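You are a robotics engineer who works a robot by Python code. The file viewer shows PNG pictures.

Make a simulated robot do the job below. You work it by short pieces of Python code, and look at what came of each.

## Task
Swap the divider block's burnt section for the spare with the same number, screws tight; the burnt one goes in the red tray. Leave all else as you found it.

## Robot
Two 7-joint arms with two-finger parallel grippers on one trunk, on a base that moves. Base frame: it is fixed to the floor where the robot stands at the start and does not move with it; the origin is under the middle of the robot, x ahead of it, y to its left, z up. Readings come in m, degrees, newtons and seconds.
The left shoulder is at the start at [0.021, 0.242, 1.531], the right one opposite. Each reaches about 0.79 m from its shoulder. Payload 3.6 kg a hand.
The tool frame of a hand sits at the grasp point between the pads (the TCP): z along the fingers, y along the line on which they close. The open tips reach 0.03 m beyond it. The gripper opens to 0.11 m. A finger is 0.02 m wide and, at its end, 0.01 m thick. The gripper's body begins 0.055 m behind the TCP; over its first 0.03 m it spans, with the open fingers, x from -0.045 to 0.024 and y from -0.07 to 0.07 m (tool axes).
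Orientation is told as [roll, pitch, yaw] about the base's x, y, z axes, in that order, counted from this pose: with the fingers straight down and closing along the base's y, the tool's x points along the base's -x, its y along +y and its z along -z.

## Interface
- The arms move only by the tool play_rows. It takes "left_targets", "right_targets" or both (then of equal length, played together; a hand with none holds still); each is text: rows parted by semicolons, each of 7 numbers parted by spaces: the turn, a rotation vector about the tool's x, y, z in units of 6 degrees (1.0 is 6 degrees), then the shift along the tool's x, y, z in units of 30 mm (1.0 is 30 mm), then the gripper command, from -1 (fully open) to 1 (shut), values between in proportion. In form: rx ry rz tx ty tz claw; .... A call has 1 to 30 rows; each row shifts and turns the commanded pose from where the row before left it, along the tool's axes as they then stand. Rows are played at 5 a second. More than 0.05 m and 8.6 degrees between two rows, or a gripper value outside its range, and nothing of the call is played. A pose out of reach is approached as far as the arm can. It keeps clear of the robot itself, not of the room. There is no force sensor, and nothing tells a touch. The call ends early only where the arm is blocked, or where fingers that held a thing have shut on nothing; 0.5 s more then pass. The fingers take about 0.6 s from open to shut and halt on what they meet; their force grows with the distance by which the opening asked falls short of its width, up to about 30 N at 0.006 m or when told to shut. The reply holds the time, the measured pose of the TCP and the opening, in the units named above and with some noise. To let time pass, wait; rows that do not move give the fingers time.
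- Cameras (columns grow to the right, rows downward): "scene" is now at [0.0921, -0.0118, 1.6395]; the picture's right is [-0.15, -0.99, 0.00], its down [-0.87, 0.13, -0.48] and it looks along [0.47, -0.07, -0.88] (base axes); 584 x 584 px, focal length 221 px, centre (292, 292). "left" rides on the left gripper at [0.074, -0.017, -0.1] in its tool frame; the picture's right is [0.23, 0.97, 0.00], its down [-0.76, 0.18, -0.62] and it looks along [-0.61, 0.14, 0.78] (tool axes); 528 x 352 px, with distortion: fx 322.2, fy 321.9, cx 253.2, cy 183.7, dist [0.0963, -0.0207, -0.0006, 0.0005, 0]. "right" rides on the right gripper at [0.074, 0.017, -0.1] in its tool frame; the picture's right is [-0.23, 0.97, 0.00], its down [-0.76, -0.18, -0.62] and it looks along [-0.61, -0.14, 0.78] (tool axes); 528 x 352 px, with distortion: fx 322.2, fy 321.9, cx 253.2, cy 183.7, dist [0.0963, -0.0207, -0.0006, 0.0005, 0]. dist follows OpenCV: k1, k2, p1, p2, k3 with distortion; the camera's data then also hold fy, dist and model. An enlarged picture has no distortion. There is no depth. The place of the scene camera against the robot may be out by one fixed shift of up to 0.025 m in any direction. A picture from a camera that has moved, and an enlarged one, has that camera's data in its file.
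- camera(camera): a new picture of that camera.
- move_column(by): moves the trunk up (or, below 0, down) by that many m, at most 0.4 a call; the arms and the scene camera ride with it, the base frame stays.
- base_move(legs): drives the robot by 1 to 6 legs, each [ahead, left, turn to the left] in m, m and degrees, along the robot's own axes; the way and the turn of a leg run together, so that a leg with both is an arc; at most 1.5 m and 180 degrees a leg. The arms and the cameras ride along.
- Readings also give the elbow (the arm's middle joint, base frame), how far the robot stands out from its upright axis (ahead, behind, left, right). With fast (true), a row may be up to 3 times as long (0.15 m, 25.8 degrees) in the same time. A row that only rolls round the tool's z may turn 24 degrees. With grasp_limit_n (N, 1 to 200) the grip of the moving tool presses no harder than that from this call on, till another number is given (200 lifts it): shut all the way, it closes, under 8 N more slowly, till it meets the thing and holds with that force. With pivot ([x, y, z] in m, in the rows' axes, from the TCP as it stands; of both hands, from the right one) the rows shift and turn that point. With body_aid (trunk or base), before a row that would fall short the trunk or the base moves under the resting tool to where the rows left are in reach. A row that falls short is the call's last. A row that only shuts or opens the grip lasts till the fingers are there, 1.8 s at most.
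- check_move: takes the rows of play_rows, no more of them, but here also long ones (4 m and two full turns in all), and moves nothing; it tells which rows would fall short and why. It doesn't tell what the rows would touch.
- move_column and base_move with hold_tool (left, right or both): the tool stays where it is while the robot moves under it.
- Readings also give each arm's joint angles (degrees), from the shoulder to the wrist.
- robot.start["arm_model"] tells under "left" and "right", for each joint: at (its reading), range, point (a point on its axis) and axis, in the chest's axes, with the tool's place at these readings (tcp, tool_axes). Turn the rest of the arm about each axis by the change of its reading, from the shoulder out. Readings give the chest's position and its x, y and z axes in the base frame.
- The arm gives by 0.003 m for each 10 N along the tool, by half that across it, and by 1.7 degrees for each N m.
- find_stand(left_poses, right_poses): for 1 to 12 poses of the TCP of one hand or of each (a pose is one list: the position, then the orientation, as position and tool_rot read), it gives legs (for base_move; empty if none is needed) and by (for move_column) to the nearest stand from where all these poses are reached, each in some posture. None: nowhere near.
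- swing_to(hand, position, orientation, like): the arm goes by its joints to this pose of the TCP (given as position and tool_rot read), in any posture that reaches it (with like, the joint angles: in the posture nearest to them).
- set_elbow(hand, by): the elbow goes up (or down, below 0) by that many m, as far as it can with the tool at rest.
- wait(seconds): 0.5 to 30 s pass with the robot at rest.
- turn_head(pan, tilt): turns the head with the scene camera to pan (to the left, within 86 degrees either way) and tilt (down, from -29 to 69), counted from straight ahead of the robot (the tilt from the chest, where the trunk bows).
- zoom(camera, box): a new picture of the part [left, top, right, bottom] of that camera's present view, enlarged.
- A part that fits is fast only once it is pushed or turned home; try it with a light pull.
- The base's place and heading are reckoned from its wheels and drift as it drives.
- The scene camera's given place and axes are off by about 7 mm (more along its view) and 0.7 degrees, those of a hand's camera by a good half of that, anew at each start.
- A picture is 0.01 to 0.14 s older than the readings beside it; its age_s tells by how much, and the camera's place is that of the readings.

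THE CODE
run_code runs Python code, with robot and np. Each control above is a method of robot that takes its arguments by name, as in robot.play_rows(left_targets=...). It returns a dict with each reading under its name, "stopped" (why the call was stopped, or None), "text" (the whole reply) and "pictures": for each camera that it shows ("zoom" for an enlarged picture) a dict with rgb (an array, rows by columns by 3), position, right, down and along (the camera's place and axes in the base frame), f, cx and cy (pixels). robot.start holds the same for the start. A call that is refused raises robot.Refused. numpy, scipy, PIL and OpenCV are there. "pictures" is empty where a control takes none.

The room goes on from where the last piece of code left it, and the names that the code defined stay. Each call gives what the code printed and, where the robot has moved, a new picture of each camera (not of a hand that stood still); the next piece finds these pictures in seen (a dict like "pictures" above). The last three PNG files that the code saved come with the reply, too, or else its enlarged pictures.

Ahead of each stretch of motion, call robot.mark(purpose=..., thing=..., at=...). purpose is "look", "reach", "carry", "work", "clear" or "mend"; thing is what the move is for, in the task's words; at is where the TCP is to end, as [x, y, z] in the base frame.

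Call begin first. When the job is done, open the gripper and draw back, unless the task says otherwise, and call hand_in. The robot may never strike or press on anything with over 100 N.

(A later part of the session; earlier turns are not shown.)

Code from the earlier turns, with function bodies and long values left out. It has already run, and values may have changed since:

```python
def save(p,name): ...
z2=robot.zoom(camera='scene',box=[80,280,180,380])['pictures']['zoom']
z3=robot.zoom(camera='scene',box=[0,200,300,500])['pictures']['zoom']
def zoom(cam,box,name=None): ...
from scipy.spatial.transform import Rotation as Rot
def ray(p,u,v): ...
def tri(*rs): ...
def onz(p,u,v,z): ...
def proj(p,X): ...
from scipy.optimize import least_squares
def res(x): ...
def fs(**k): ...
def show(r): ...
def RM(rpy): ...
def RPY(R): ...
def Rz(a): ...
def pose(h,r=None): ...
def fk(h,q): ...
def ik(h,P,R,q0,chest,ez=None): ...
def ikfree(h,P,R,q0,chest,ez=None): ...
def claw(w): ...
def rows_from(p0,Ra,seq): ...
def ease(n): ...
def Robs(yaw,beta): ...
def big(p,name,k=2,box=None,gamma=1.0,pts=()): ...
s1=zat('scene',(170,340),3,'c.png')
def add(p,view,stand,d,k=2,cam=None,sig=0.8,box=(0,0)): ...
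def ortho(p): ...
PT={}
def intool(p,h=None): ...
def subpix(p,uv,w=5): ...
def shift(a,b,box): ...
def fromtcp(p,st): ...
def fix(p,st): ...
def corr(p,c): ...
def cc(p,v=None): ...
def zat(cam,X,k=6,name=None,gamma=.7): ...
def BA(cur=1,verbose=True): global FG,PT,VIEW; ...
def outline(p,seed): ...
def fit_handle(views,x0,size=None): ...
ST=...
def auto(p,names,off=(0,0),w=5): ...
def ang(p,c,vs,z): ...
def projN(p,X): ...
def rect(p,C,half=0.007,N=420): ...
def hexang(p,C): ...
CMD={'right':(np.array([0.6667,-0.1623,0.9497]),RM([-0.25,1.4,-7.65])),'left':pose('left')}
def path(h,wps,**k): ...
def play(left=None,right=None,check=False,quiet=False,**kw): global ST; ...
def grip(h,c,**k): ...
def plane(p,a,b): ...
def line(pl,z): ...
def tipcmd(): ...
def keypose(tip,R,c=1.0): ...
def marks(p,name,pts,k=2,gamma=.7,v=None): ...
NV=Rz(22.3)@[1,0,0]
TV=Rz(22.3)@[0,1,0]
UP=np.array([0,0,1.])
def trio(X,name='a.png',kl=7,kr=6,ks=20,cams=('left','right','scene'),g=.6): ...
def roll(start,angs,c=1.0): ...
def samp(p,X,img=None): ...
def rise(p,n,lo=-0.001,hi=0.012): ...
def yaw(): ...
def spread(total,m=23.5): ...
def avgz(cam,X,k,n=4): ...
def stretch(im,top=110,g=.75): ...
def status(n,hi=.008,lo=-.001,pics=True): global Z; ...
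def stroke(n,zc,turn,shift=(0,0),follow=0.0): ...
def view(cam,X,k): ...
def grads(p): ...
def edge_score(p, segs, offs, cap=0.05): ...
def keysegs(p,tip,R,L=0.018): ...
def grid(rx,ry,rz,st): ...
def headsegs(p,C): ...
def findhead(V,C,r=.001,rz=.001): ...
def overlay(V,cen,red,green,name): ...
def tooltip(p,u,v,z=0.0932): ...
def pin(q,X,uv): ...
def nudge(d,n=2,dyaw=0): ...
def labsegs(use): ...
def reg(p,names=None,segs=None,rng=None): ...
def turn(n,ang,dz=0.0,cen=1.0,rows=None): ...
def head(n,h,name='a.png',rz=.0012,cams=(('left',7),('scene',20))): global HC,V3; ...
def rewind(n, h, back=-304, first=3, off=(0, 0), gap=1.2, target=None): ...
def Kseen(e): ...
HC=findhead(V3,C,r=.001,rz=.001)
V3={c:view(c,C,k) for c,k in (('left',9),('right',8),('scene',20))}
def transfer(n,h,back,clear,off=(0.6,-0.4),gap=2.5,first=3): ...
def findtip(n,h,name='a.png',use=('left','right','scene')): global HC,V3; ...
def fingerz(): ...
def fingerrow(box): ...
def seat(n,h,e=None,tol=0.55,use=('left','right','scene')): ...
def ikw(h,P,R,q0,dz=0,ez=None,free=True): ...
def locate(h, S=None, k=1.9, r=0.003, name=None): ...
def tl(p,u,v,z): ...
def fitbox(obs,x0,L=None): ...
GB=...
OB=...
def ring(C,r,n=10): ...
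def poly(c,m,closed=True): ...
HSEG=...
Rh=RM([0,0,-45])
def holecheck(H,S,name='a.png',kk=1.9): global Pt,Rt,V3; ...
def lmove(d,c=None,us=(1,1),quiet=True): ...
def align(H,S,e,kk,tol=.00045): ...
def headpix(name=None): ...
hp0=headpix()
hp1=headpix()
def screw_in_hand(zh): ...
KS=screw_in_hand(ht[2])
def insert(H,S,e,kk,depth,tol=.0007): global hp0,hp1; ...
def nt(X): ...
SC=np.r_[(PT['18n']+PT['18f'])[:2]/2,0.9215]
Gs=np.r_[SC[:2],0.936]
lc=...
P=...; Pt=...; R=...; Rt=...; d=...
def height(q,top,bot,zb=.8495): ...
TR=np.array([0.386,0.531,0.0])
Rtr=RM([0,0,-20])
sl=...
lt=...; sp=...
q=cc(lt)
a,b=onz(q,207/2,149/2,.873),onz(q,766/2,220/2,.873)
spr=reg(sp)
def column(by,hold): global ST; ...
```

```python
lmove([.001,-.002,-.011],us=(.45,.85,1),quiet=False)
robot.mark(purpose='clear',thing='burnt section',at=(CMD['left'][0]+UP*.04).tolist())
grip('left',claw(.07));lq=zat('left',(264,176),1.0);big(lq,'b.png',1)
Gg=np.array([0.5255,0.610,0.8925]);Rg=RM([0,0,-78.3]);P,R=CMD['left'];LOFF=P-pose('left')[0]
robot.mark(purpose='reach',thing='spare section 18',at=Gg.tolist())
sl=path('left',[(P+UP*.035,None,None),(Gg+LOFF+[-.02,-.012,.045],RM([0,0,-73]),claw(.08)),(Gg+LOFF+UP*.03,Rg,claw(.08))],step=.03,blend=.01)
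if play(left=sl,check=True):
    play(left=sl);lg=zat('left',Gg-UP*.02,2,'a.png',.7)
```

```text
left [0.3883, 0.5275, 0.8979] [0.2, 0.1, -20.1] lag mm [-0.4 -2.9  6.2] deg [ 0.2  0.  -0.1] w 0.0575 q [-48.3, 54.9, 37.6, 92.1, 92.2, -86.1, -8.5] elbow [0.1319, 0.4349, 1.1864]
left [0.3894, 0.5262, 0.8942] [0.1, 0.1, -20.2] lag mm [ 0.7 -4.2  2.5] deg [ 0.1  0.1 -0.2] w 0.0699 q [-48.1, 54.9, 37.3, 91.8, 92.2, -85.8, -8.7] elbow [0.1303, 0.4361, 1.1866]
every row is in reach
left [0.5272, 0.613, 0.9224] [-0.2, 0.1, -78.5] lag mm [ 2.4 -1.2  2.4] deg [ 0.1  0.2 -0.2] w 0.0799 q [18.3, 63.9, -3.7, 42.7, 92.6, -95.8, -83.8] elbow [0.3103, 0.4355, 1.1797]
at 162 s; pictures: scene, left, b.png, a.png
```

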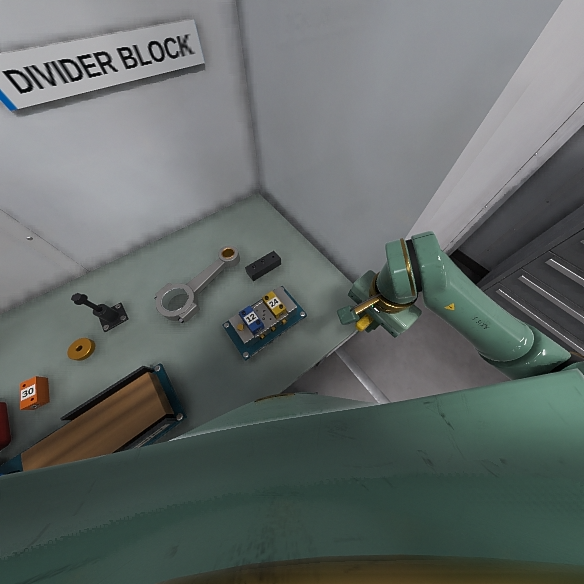

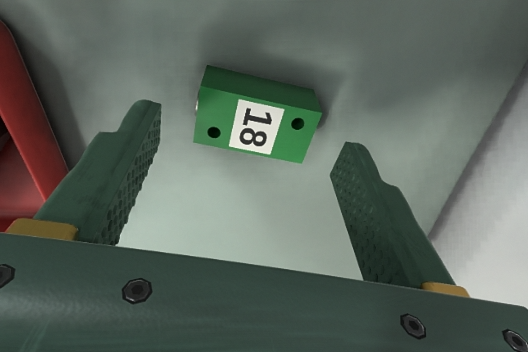

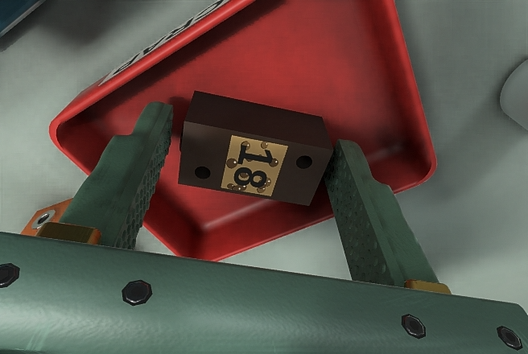

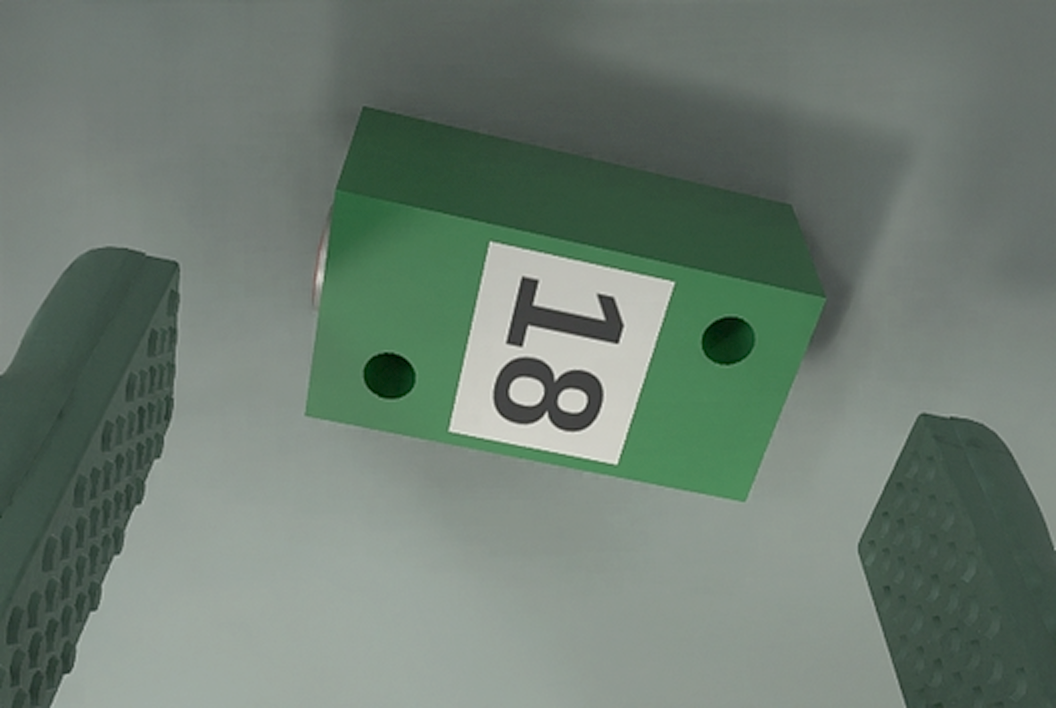

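```python
GB2=fitbox([(cc(lg),{k:np.array(v)/2 for k,v in {(-1,1,1):(335,189),(1,1,1):(826,298),(1,-1,1):(745,502),(-1,-1,1):(305,414),(-1,1,0):(362,106),(1,1,0):(792,205)}.items()})],GB)
Gg=np.r_[GB2[:2],.8495+GB2[5]+.015];Pm,Rm=pose('left');P,R=CMD['left'];d=Gg-Pm;Rn=RM([0,0,GB2[2]-90])@Rm.T@R;print(Gg,d)
play(left=[(P+np.r_[d[:2]*a,d[2]*b],Rn,claw(.072)) for a,b in ((.7,.2),(1,.6),(1,.9),(1,1))]+[(P+d,Rn,1.)])
lh=zat('left',(255,150),2.6,'a.png',.7)
```

```text
[ 0.5284  0.6126 11.1828  0.0582  0.03    0.0277] 0.39014076108313134
[0.5284 0.6126 0.8922] [ 0.0012 -0.0004 -0.0302]
left [0.5263, 0.6095, 0.8932] [0.0, -0.3, -79.0] lag mm [ 0.3 -4.3  3.4] deg [-0.2  0.2 -0.4] w 0.058 q [23.1, 60.3, -5.7, 35.2, 88.1, -91.1, -90.4] elbow [0.3254, 0.4187, 1.1667]
at 164 s; pictures: scene, left, a.png
```

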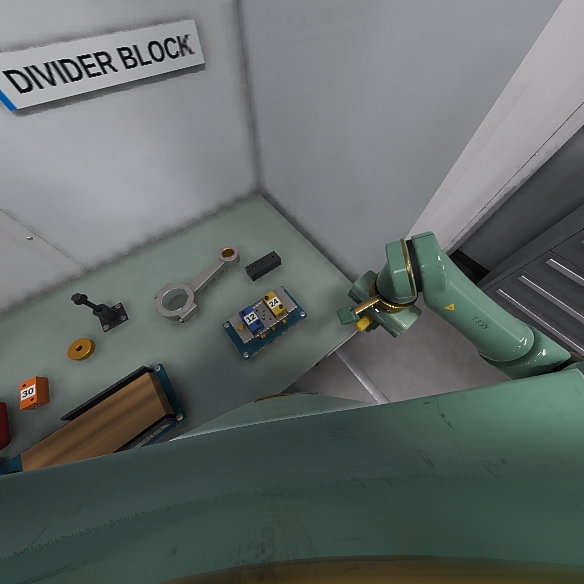

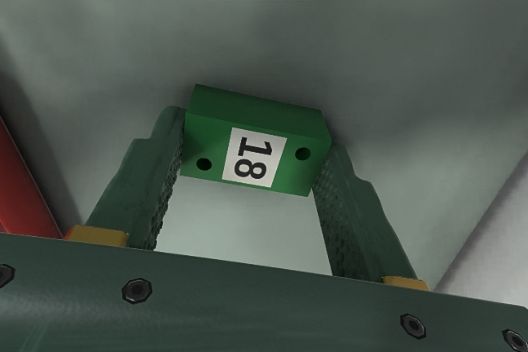

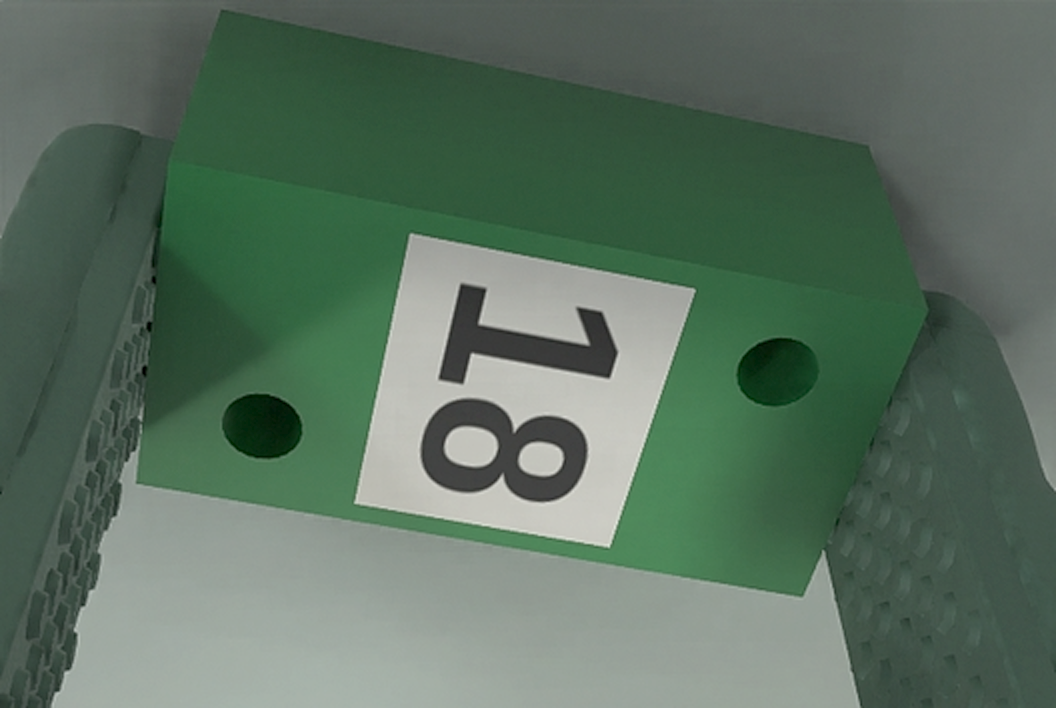

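```python
SP={(-.029,.015,0):(169,158),(.029,.015,0):(928,311),(.029,-.015,0):(803,598),(-.029,-.015,0):(137,482),(-.029,.015,-.028):(220,9),(.029,.015,-.028):(868,146),(-.0196,-.007,0):(262,426),(.0196,.007,0):(778,372)}
Rst0=RM([0,0,-90]).T   # section axes in the tool frame
def inhand(p,SP):
    q=intool(p);X=np.array(list(SP));uv=np.array(list(SP.values()))/2
    s=least_squares(lambda x:(projN(q,x[:3]+X@(Rot.from_rotvec(x[3:]).as_matrix()@Rst0).T)-uv).ravel(),[0,0,.015,0,0,0],x_scale=.001)
    print('section top centre in tool',s.x[:3]*1000,np.degrees(s.x[3:]),np.abs(s.fun).max());return s.x[:3],Rot.from_rotvec(s.x[3:]).as_matrix()@Rst0
ts,Rst=inhand(lh,SP)
Rw=Rz(22.25)@Rst.T;Pw=SC-Rw@ts;print(Pw,RPY(Rw))
robot.mark(purpose='carry',thing='spare section 18',at=Pw.tolist())
column(0.055,'right')
LOFF=np.array([.0005,.002,-.002])
sl=path('left',[([0.495,0.47,0.995],None,None),([0.49,0.25,1.012],RM([0,0,-73]),None),([0.49,0.03,1.01],Rw,None),(Pw+LOFF+[0,.015,.055],Rw,None),(Pw+LOFF+UP*.036,Rw,None)],step=.042,blend=.02)
if play(left=sl,check=True):
    play(left=sl);li=zat('left',(255,130),1.8,'a.png',.7);si=zat('scene',SC,10,'b.png')
```

```text
section top centre in tool [ 1.1765 -0.1085 15.0379] [-0.0274  0.1981 -0.1899] 0.8835650785707969
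[ 0.488  -0.1013  0.9365] [ -0.0271  -0.1981 -67.9399]
['left_position: [0.5256, 0.6118, 0.9465]', 'left_tool_rot: [0.0, -0.3, -79.0]', 'left_grip_width: 0.058', 'left_joint angles: [25.6, 56.5, 2.8, 31.8, 77.9, -93.9, -92.3]', 'left_elbow: [0.3309, 0.4123, 1.2106]', 'right_position: [0.3912, -0.3057, 0.965]', 'right_tool_rot: [0.1, -0.1, -64.5]', 'right_grip_width: 0.0174', 'right_joint angles: [0.4, 29.7, -28.4, 129.3, 150.8, 142.5, -135.0]', 'right_elbow: [0.1572, -0.4626, 1.0826]', 'chest position: [0.1633, -0.0759, 1.3602]']
every row is in reach
left [0.4844, -0.1062, 0.9743] [0.0, -0.3, -68.5] lag mm [-4.1 -6.9  3.8] deg [-0.1 -0.1 -0.6] w 0.058 q [35.8, 8.8, -62.9, 100.2, 85.3, -134.7, 56.6] elbow [0.3941, 0.1655, 1.108]
at 170 s; pictures: scene, left, a.png, b.png
```

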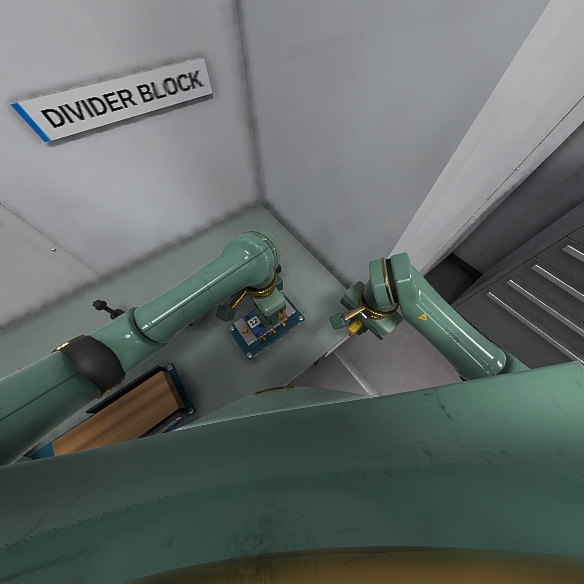

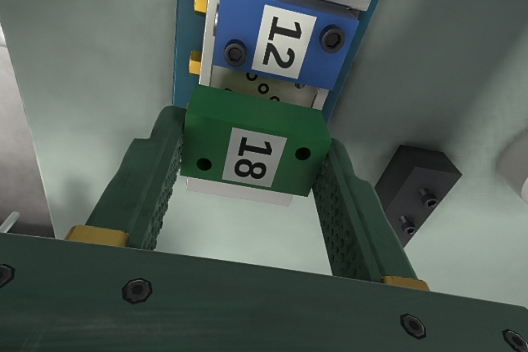

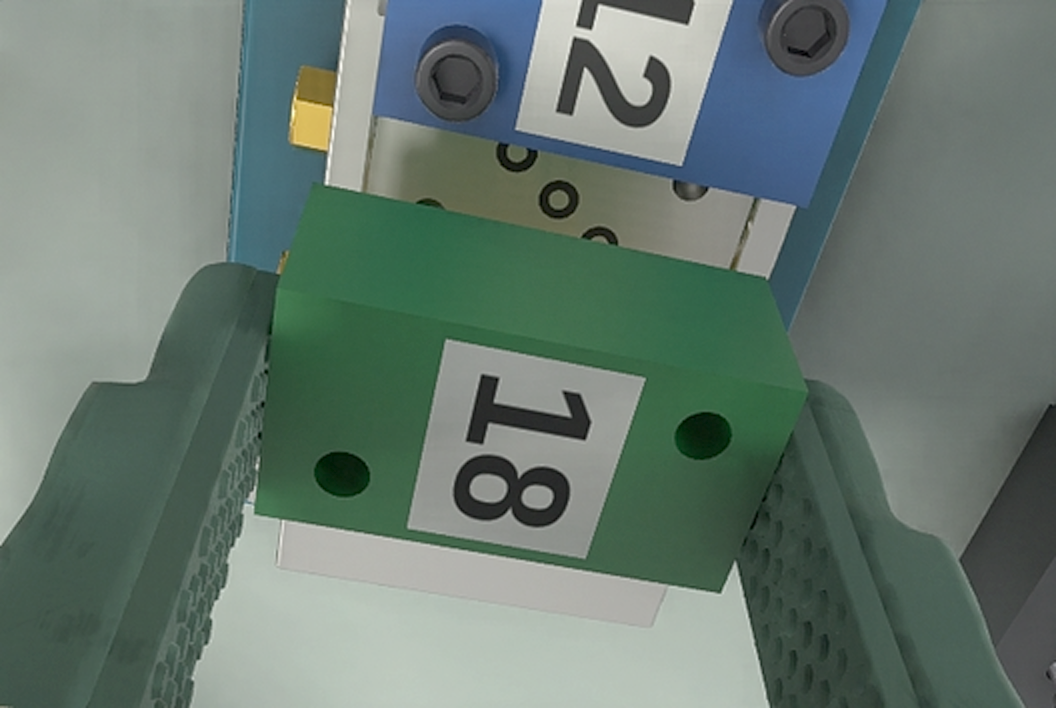

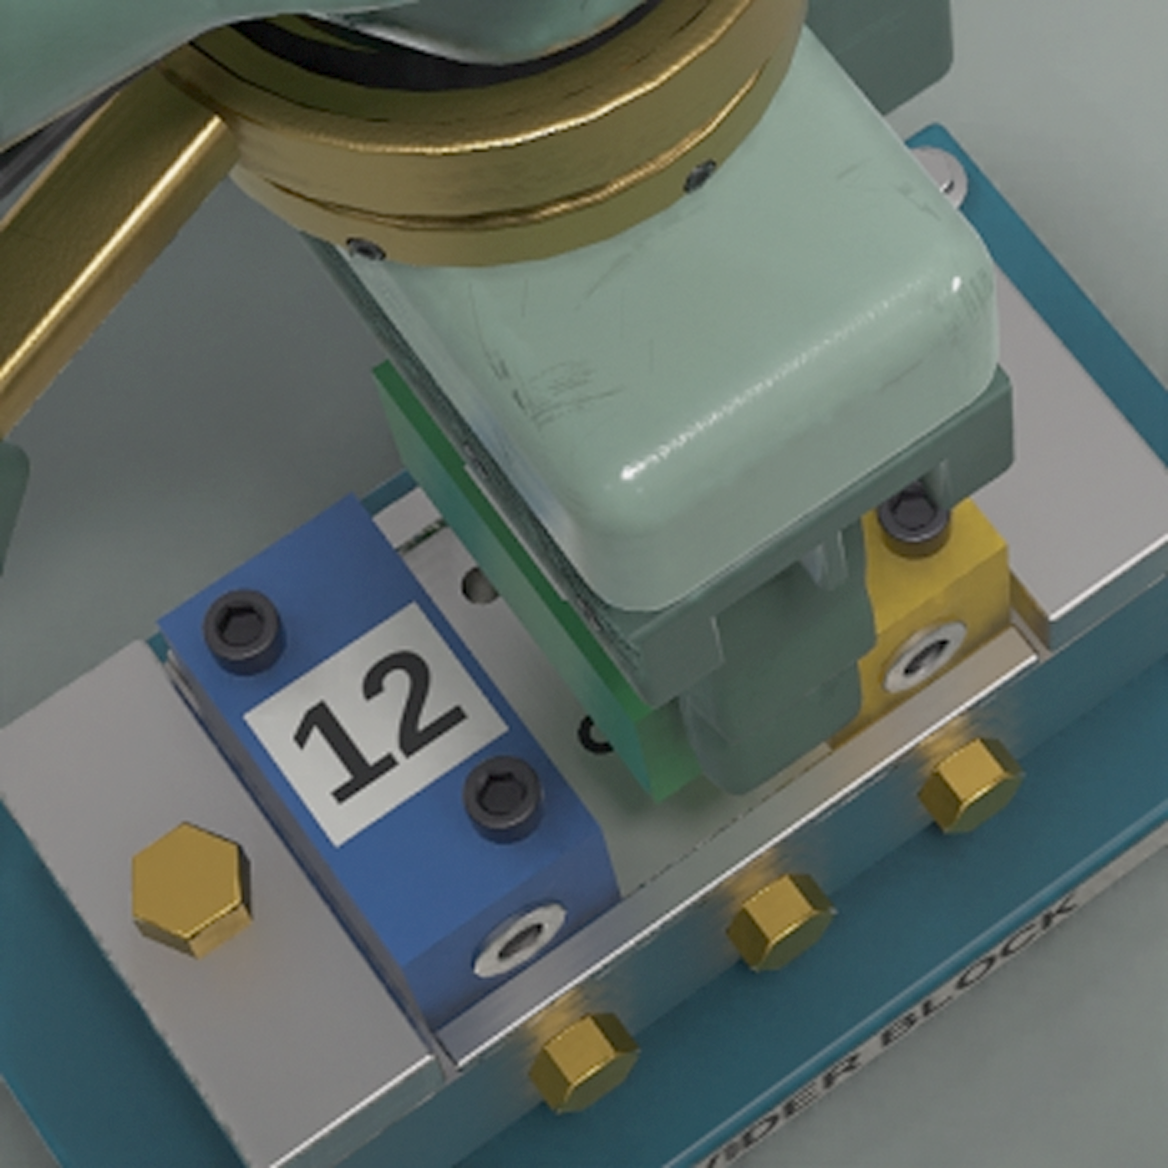

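```python
CMD['left']=pose('left')
cNR,cFR=onz(lc,308/2,161/2,.9215),onz(lc,793/2,267/2,.9215);print(nt(cNR),nt(cFR),nt(PT['12FR']),nt(PT['12FL']),nt(PT['12NL']),[nt(onz(lc,u/2,v/2,.9215)) for u,v in ((364,362),(697,326))])
def B(n,t,z=0): return SC+(NV*n+TV*t+UP*z)*1e-3
S12=np.array(list(labsegs(['12']))+poly([B(-29,47),B(-29,17),B(29,17),B(29,47)],.006,False)+ring(PT['12n'],.0049)+ring(PT['12f'],.0049))
def secpos(name=None):
    global Pt,Rt
    Pt,Rt,d=locate('left',S12,2.2,name=name);c=Pt+Rt@ts;b=c+Rt@Rst@[0,0,-.028]
    print('top centre',nt(c),'bottom',nt(b),'rot',Rot.from_matrix(Rz(22.25).T@Rt@Rst).as_rotvec(degrees=True).round(2));return b-B(0,0,-28)
e=secpos('a.png')
P,R=CMD['left'];d=np.r_[-e[:2],.031-e[2]]
play(left=[(P+np.r_[d[:2]*a,d[2]*b],Rw,1.) for a,b in ((.7,.1),(1,.6),(1,1))]);e=secpos()
si=reg(zat('scene',SC,10),segs=S12);big(si,'b.png',2,box=(50,120,450,520),gamma=.7,pts=[projN(si,Pt+Rt@(ts+Rst@np.array(k))) for k in list(SP)[:6]])
```

```text
[-29.1  17.1   0. ] [28.6 16.9  0. ] [29.1 16.9  0.1] [29.1 46.9  0.1] [-28.7  47.4   0.7] [array([-19.7,  -7. ,   0. ]), array([19.7,  6.9,  0. ])]
true TCP [ 0.4844 -0.107   0.9752] minus reading [-0.  -0.8  0.9] minus cmd [-0.  -0.8  0.9]
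top centre [-5.5 -3.9 38.6] bottom [-5.5 -3.9 10.6] rot [-0.09 -0.02 -0.53]
left [0.4885, -0.098, 0.9674] [-0.1, -0.2, -67.6] lag mm [0.5 2.5 0.7] deg [-0.   0.1  0.3] w 0.058 q [35.1, 9.9, -62.2, 99.6, 83.4, -132.7, 54.4] elbow [0.39, 0.1698, 1.1059]
true TCP [ 0.4894 -0.0989  0.9676] minus reading [ 0.9 -0.9  0.2] minus cmd [1.4 1.6 0.9]
top centre [ 2.2  1.7 31.1] bottom [2.2 1.7 3.1] rot [-0.01  0.09  0.37]
at 171 s; pictures: scene, left, a.png, b.png
```

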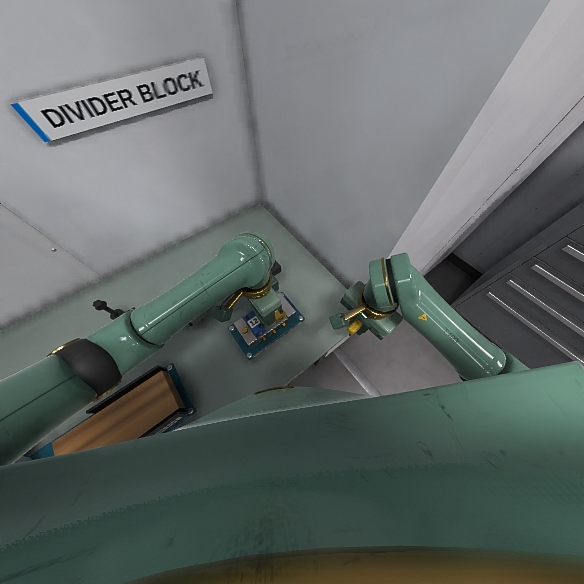

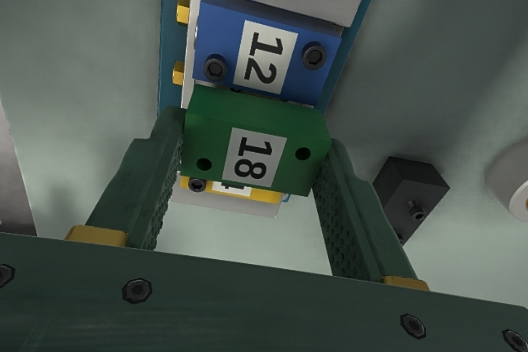

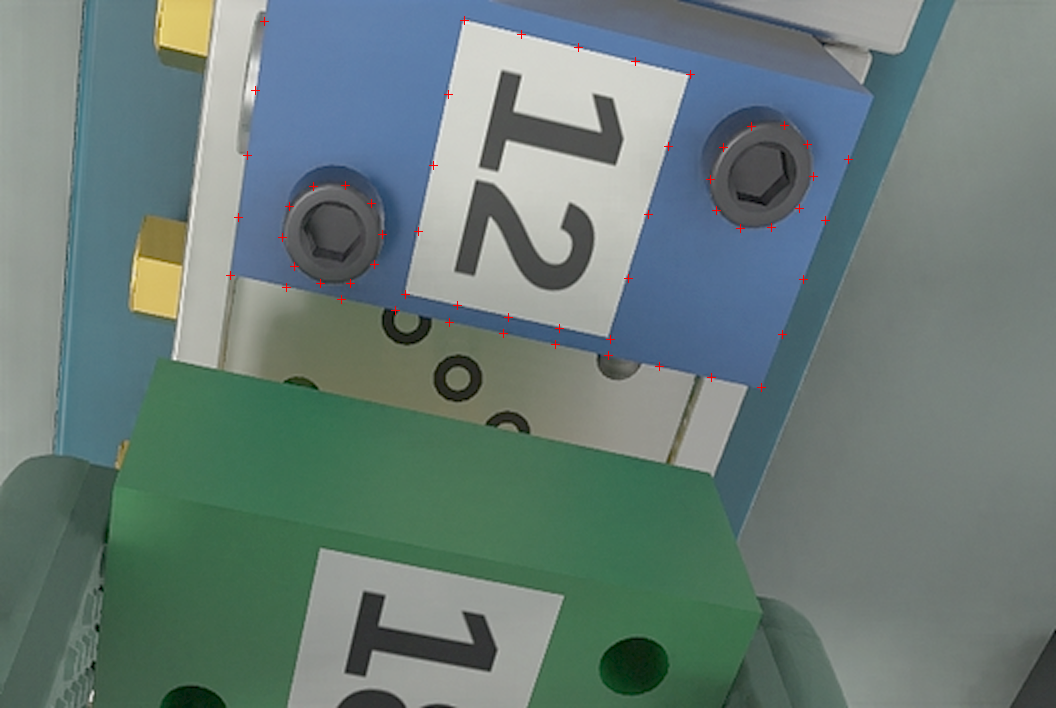

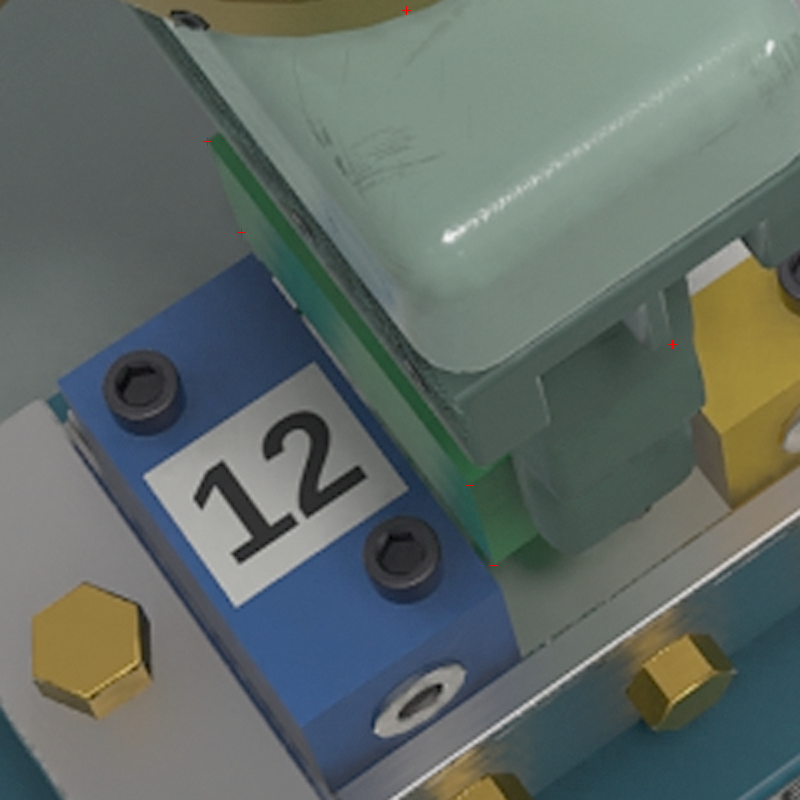

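```python
P,R=CMD['left'];R=Rz(-.3)@R;d=np.r_[-e[:2]*.85,.0065-e[2]]
play(left=[(P+np.r_[d[:2]*a,d[2]*b],R,1.) for a,b in ((1,0.02),(1,.15),(1,.45),(1,.8),(1,1))],quiet=True);e=secpos()
for i in range(3):
    if abs(e@NV)<.00035 and abs(e@TV)<.0005: break
    lmove(np.r_[-e[:2]*.9,min(0,.005-e[2])]);e=secpos()
li=zat('left',(255,130),1.8,'a.png',.7)
```

```text
true TCP [ 0.4876 -0.0998  0.9428] minus reading [ 0.  -0.6 -0.4] minus cmd [0.7 2.7 0.7]
top centre [0.2 1.6 6.2] bottom [  0.2   1.6 -21.8] rot [0.08 0.06 0.12]
true TCP [ 0.4882 -0.1014  0.9411] minus reading [-0.   0.7 -1. ] minus cmd [0.9 2.6 0.2]
top centre [ 0.1 -0.   4.6] bottom [  0.1   0.1 -23.4] rot [0.2  0.09 0.15]
at 173 s; pictures: scene, left, a.png
```

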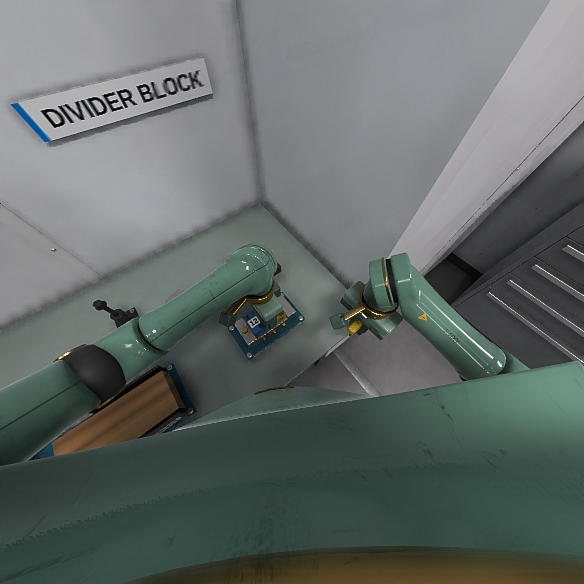

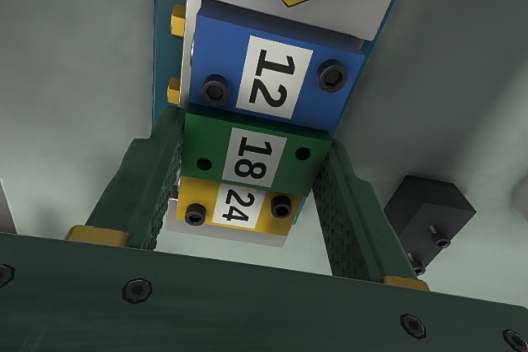

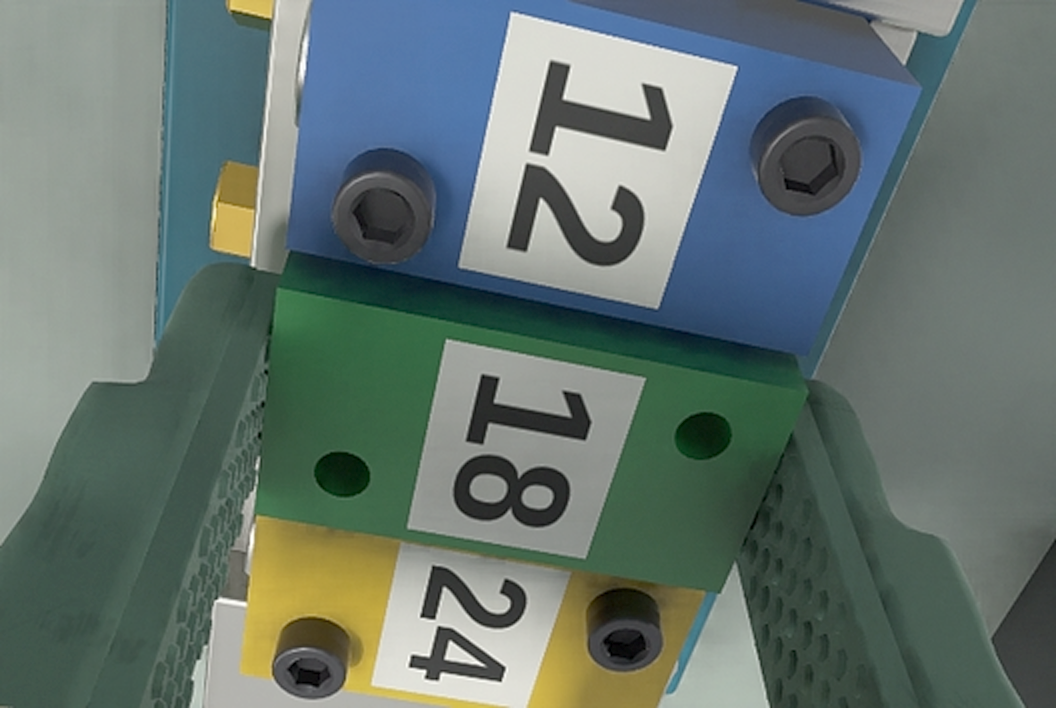

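```python
lmove([0,0,-.0053],us=(.3,.7,1),quiet=False);e=secpos()
USE=['12','24'];Pt,Rt,d=locate('left');print('by both labels',nt(Pt+Rt@ts))
lj=view('left',SC,1.9);big(lj,'a.png',2,gamma=.7,pts=[projN(lj,B(*k)) for k in ((-19.7,-7),(19.7,7),(-29,15),(29,15),(29,-15),(-29,-15))])
```

```text
left [0.4886, -0.102, 0.9381] [-0.1, -0.1, -67.8] lag mm [1.3 2.  2.5] deg [0.1 0.1 0.4] w 0.058 q [33.1, 8.9, -63.0, 94.7, 75.9, -125.2, 47.2] elbow [0.3823, 0.1682, 1.0998]
true TCP [ 0.4891 -0.1029  0.9377] minus reading [ 0.5 -0.9 -0.4] minus cmd [1.7 1.1 2.1]
top centre [ 0.3 -1.8  1.1] bottom [  0.3  -1.7 -26.9] rot [0.09 0.08 0.15]
true TCP [ 0.489  -0.1028  0.9381] minus reading [ 0.4 -0.8  0. ] minus cmd [1.6 1.2 2.5]
by both labels [ 0.3 -1.6  1.6]
at 174 s; pictures: scene, left, a.png
```

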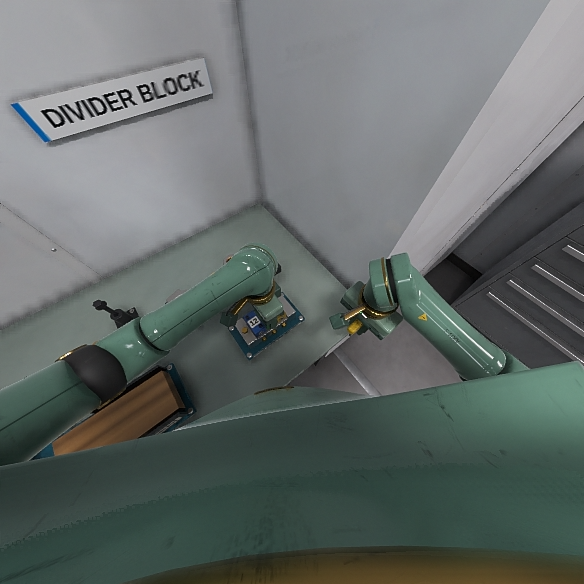

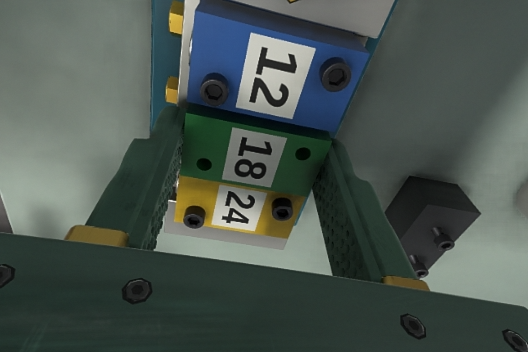

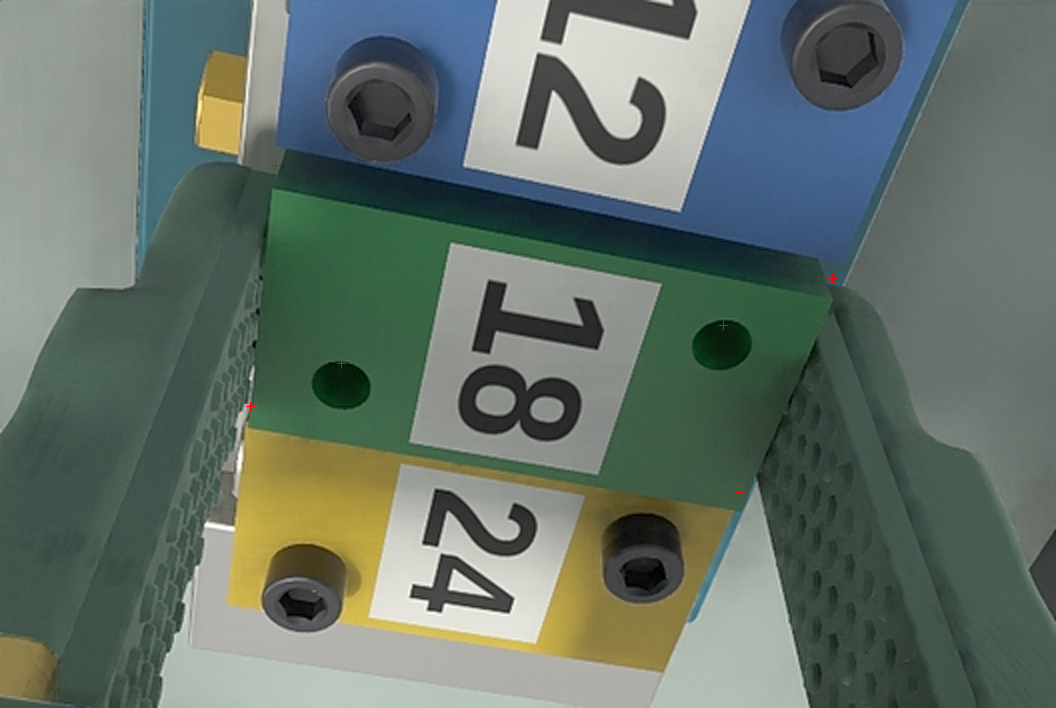

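```python
S2=np.array(list(S12)+list(labsegs(['24']))+ring(PT['24n'],.0049)+ring(PT['24f'],.0049)+poly([B(-29,-21),B(-29,-47),B(29,-47),B(29,-21)],.006,False))
def secpos(name=None):
    global Pt,Rt
    Pt,Rt,d=locate('left',S2,1.5,name=name);c=Pt+Rt@ts;b=c+Rt@Rst@[0,0,-.028]
    print('top centre',nt(c),'bottom',nt(b));return b-B(0,0,-28)
e=secpos()
lmove(-TV*(e@TV)*.9-NV*(e@NV)*.8);e=secpos()
```

```text
true TCP [ 0.489  -0.1029  0.9378] minus reading [ 0.4 -0.9 -0.3] minus cmd [1.6 1.1 2.2]
top centre [ 0.3 -1.7  1.3] bottom [  0.2  -1.7 -26.7]
true TCP [ 0.4882 -0.1013  0.9369] minus reading [ 0.5 -1.3 -0.2] minus cmd [1.6 1.3 1.4]
top centre [ 0.1 -0.   0.4] bottom [  0.1  -0.  -27.6]
at 174 s; pictures: scene, 939_zoom.png, 942_zoom.png
```

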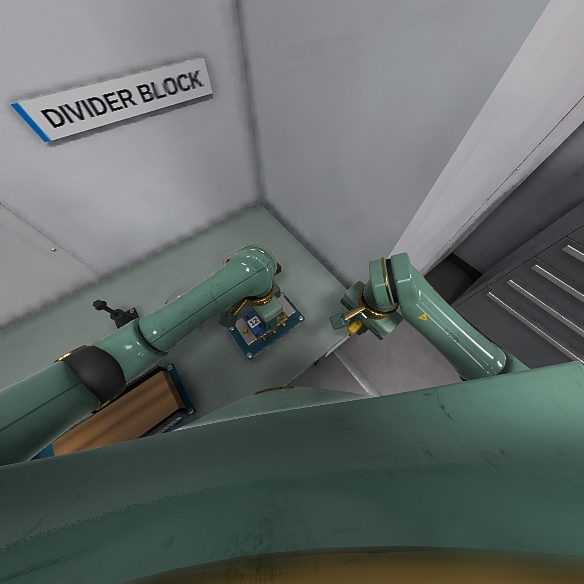

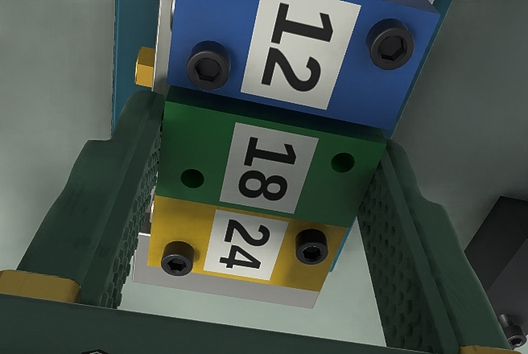

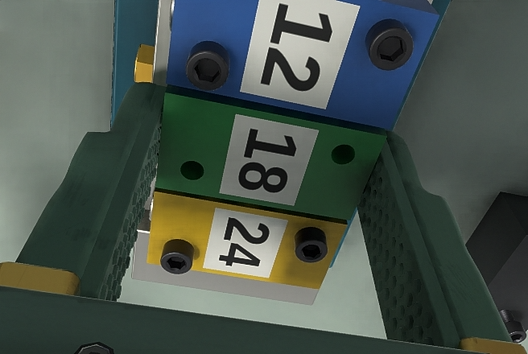

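```python
robot.mark(purpose='clear',thing='spare section 18',at=(Pt+UP*.04).tolist())
grip('left',claw(.074))
Pt,Rt,d=locate('left',S2,1.5)
lj=cc(zat('left',SC,1.9));lj['position']=lj['position']-d;big(lj,'a.png',2,gamma=.7,pts=[projN(lj,B(*k)) for k in ((-19.7,-7),(19.7,7),(-29,15),(29,15),(29,-15),(-29,-15))])
S18=np.array(list(labsegs(['18']))+ring(B(-19.7,-7),.0032)+ring(B(19.7,7),.0032));o=grid(.0015,.0015,0,.00005);print('spare offset',nt(SC+o[np.argmax(edge_score(lj,S18,o))]))
```

```text
left [0.4881, -0.1003, 0.9368] [-0.1, -0.1, -67.8] lag mm [1.5 2.3 1.2] deg [0.1 0.1 0.4] w 0.0741 q [32.9, 9.2, -63.0, 95.0, 75.9, -125.1, 47.2] elbow [0.3767, 0.1693, 1.098]
true TCP [ 0.4881 -0.1013  0.9368] minus reading [-0. -1.  0.] minus cmd [1.5 1.3 1.3]
spare offset [-0.1  0.1  0. ]
at 175 s; pictures: scene, left, a.png
```

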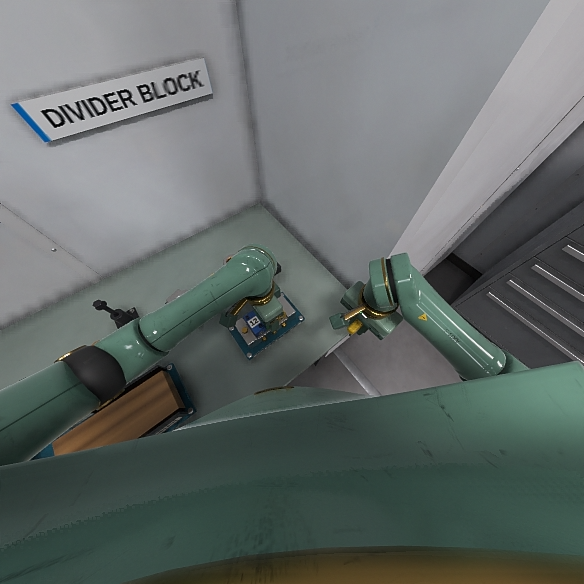

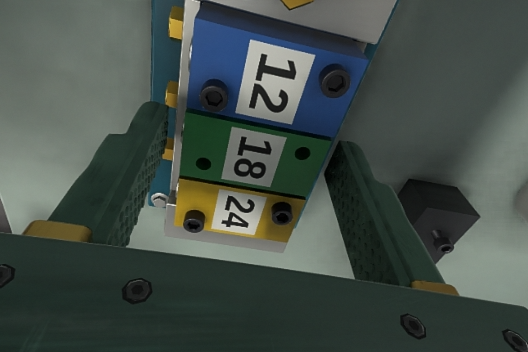

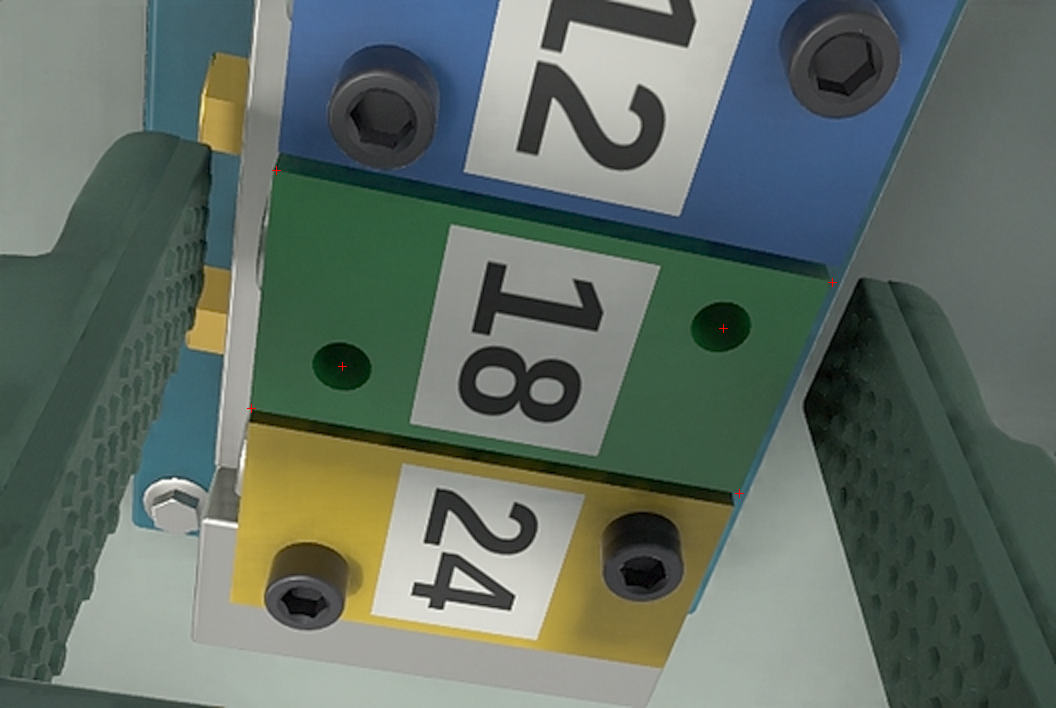

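```python
USE=['12','18','24']
def fetch(hn,LOFF):
    global Pt,Rt,HC,V3
    G=PT[hn]+UP*.038;P,R=CMD['left']
    robot.mark(purpose='reach',thing='screw in the holder',at=G.tolist())
    sl=path('left',[(np.r_[P[:2],.975],None,None),([0.58,G[1],0.975],Rh,claw(.03)),(G+LOFF+[-.01,0,.028],Rh,claw(.024)),(G+LOFF+UP*.012,Rh,claw(.024))],step=.035,blend=.01)
    if not(play(left=sl,check=True) and play(left=sl)): return
    for i in range(2):
        Pt,Rt,d=locate('left',HSEG,1.5);C=PT[hn]+UP*.016;pl=cc(zat('left',C,6));pl['position']=pl['position']-d;V3={'left':pl}
        HC=findhead(V3,C,r=.0016,rz=0);ht=Rt.T@(HC-Pt);print('head off hole',((HC-C)*1000).round(2),'in tool',(ht*1000).round(2))
        if i==0:
            d=HC-Rt@[0,.0002,.022]-Pt
            if np.linalg.norm(d[:2])>.005: break
            lmove(d,us=(.3,.75,1))
    overlay(V3,HC,lambda p:[],lambda p:headsegs(p,HC)[:,0],'a.png');return ht
ht=fetch('h1',np.array([-.003,-.003,-.001]))
```

```text
every row is in reach
left [0.6372, -0.1033, 0.9307] [0.1, 0.3, -44.5] lag mm [-0.3  2.9  2.3] deg [0.3 0.1 0.5] w 0.0234 q [48.2, -2.0, -54.2, 54.9, 68.7, -106.8, 38.8] elbow [0.4362, 0.1021, 1.1545]
true TCP [ 0.6386 -0.1046  0.9298] minus reading [ 1.4 -1.3 -0.9] minus cmd [1.1 1.6 1.4]
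head off hole [-0.8   0.32 -0.2 ] in tool [ 0.21  2.   34.59]
true TCP [ 0.6399 -0.1026  0.917 ] minus reading [ 1.6 -0.3 -0.6] minus cmd [1.3 2.1 1.1]
head off hole [-0.88  0.88 -0.16] in tool [ 0.24 -0.04 21.72]
at 179 s; pictures: scene, left, a.png
```

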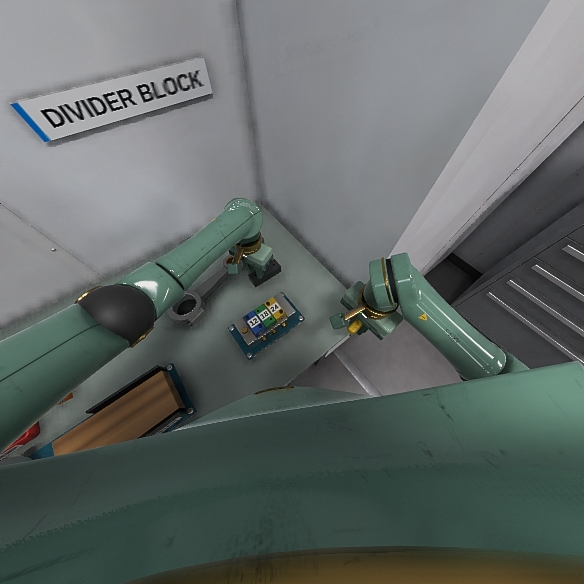

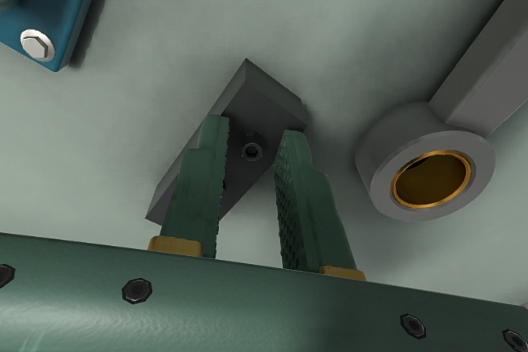

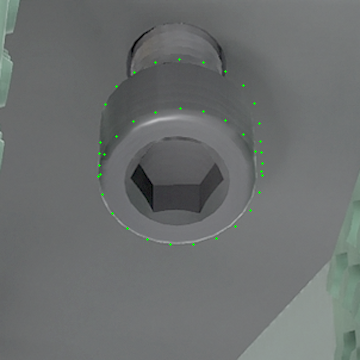

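```python
SALL=np.array(list(S2)+list(labsegs(['18'])))
def bring(hn,H,Ry,LOFF):
    global KS,Pt,Rt
    C=PT[hn]+UP*.014;P,R=CMD['left'];P=P+(C-Rt@[0,.0002,.0222]-Pt)
    play(left=[(P,R,claw(.018)),(P,R,1.)]);Pt,Rt,d=locate('left',HSEG,1.5);ht=Rt.T@(C-Pt);print('head top in tool',ht*1000)
    robot.mark(purpose='carry',thing='screw for the spare section',at=(H+UP*.032).tolist())
    if ST['left_grip_width']<.006: return None
    T=H+UP*.004-Ry@[0,.0004,ht[2]+.038]+LOFF
    sl=[(P+UP*z,R,1.) for z in (.003,.010,.020,.032)]
    sl+=path('left',[(P+[-.01,0,.06],None,None),(np.r_[T[0]+.06,T[1],1.008],Ry,None),(T+[.008,0,.016],Ry,None),(T,Ry,None)],step=.03,blend=.008,start=sl[-1][:2])
    if play(left=sl,check=True) and play(left=sl):
        KS=screw_in_hand(ht[2]);return holecheck(H,SALL,kk=1.6)
HN=B(-19.75,-6.95);HFr=B(19.65,7.05)
e=bring('h1',HN,RM([0,0,-45.4]),np.array([.001,-.0005,-.001]))
```

```text
left [0.6391, -0.1018, 0.9161] [0.0, 0.4, -44.6] lag mm [-0.   3.8  1.6] deg [0.3 0.3 0.4] w 0.0087 q [48.2, -2.7, -54.7, 51.4, 67.0, -103.1, 35.8] elbow [0.437, 0.0981, 1.1536]
true TCP [ 0.6407 -0.1024  0.9167] minus reading [ 1.6 -0.6  0.6] minus cmd [1.6 3.2 2.2]
head top in tool [-0.5731 -0.7573 23.2654]
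every row is in reach
left [0.4733, -0.1121, 0.989] [0.0, 0.4, -45.1] lag mm [0.7 2.9 3.2] deg [0.3 0.3 0.3] w 0.0087 q [38.5, 8.5, -65.8, 102.1, 90.4, -137.5, 86.4] elbow [0.4036, 0.1585, 1.116]
head [-1.72   -0.12   23.4654] tip [-1.62   -0.52   61.4654]
true TCP [ 0.4735 -0.1132  0.9891] minus reading [ 0.2 -1.1  0.1] minus cmd [1.  1.9 3.3]
tip-hole [ 2.16 -0.16  6.11]
at 182 s; pictures: scene, left, a.png
```

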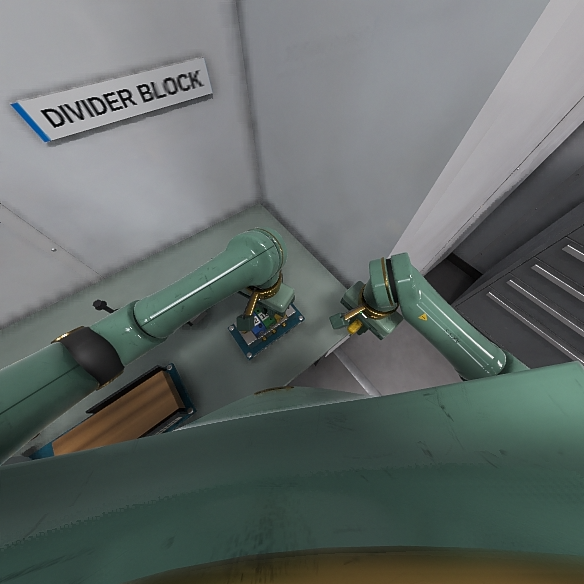

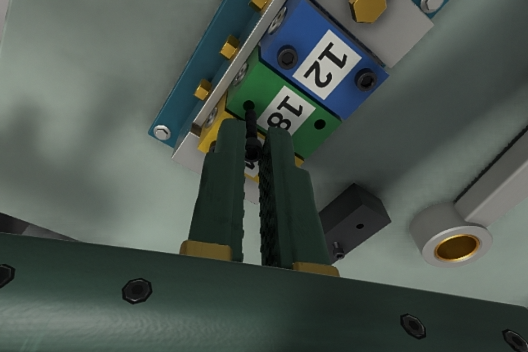

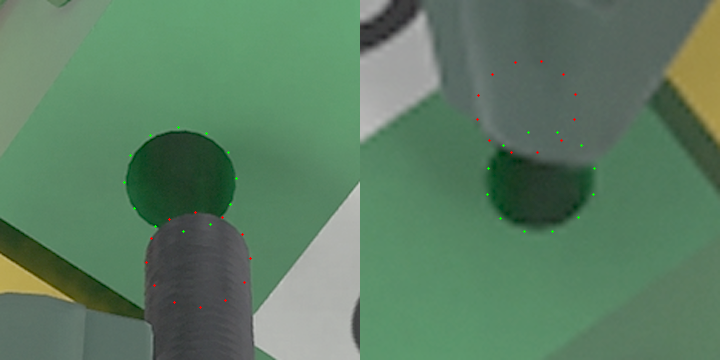

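```python
from scipy.ndimage import map_coordinates,gaussian_filter1d
def sockfit(z,C0,r0=.0033):
    q=intool(z);g=np.log(z['rgb'].mean(2)+8);A=np.radians(np.arange(0,360,5));rr=np.linspace(-.0004,.0004,41);C=np.array(C0,float)
    for it in range(3):
        X=C+np.stack([(r0+rr[None])*np.cos(A)[:,None],(r0+rr[None])*np.sin(A)[:,None],np.zeros((72,41))],-1);uv=projN(q,X)-.5
        pr=np.abs(gaussian_filter1d(map_coordinates(g,[uv[...,1],uv[...,0]],order=1),3,axis=1,order=1));k=pr.argmax(1);w=pr.max(1);ok=(w>np.percentile(w,25))&(k>2)&(k<38)
        pts=X[np.arange(72),k][ok,:2];s=least_squares(lambda x:(np.linalg.norm(pts-x[:2],axis=1)-x[2])*1e3,[C[0],C[1],r0],loss='cauchy',f_scale=.04,x_scale=.001);C[:2]=s.x[:2];r0=s.x[2]
    return C*1000,r0*1000,np.median(np.abs(s.fun))
hpn=headpix()
print(sockfit(hp0,[.0003,.0001,.0217]),sockfit(hp1,[.0003,.0001,.0217]),sockfit(hpn,[-.0006,-.0003,.0217]),sockfit(headpix(),[-.0006,-.0003,.0217]),sep='\n')
save(np.hstack([big(hp1,None,1,gamma=.5),big(hpn,None,1,gamma=.5)]),'a.png')
```

```text
(array([ 0.2771, -0.0301, 21.7   ]), np.float64(3.293249502109064), np.float64(0.020118206767097108))
(array([ 0.3356, -0.0824, 21.7   ]), np.float64(3.3266713524336584), np.float64(0.036735970039716286))
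(array([-0.7162, -0.2961, 21.7   ]), np.float64(3.1967994028200724), np.float64(0.01943249489337888))
(array([-0.7128, -0.2924, 21.7   ]), np.float64(3.1998537222319405), np.float64(0.018901617454651416))
at 182 s; pictures: a.png
```

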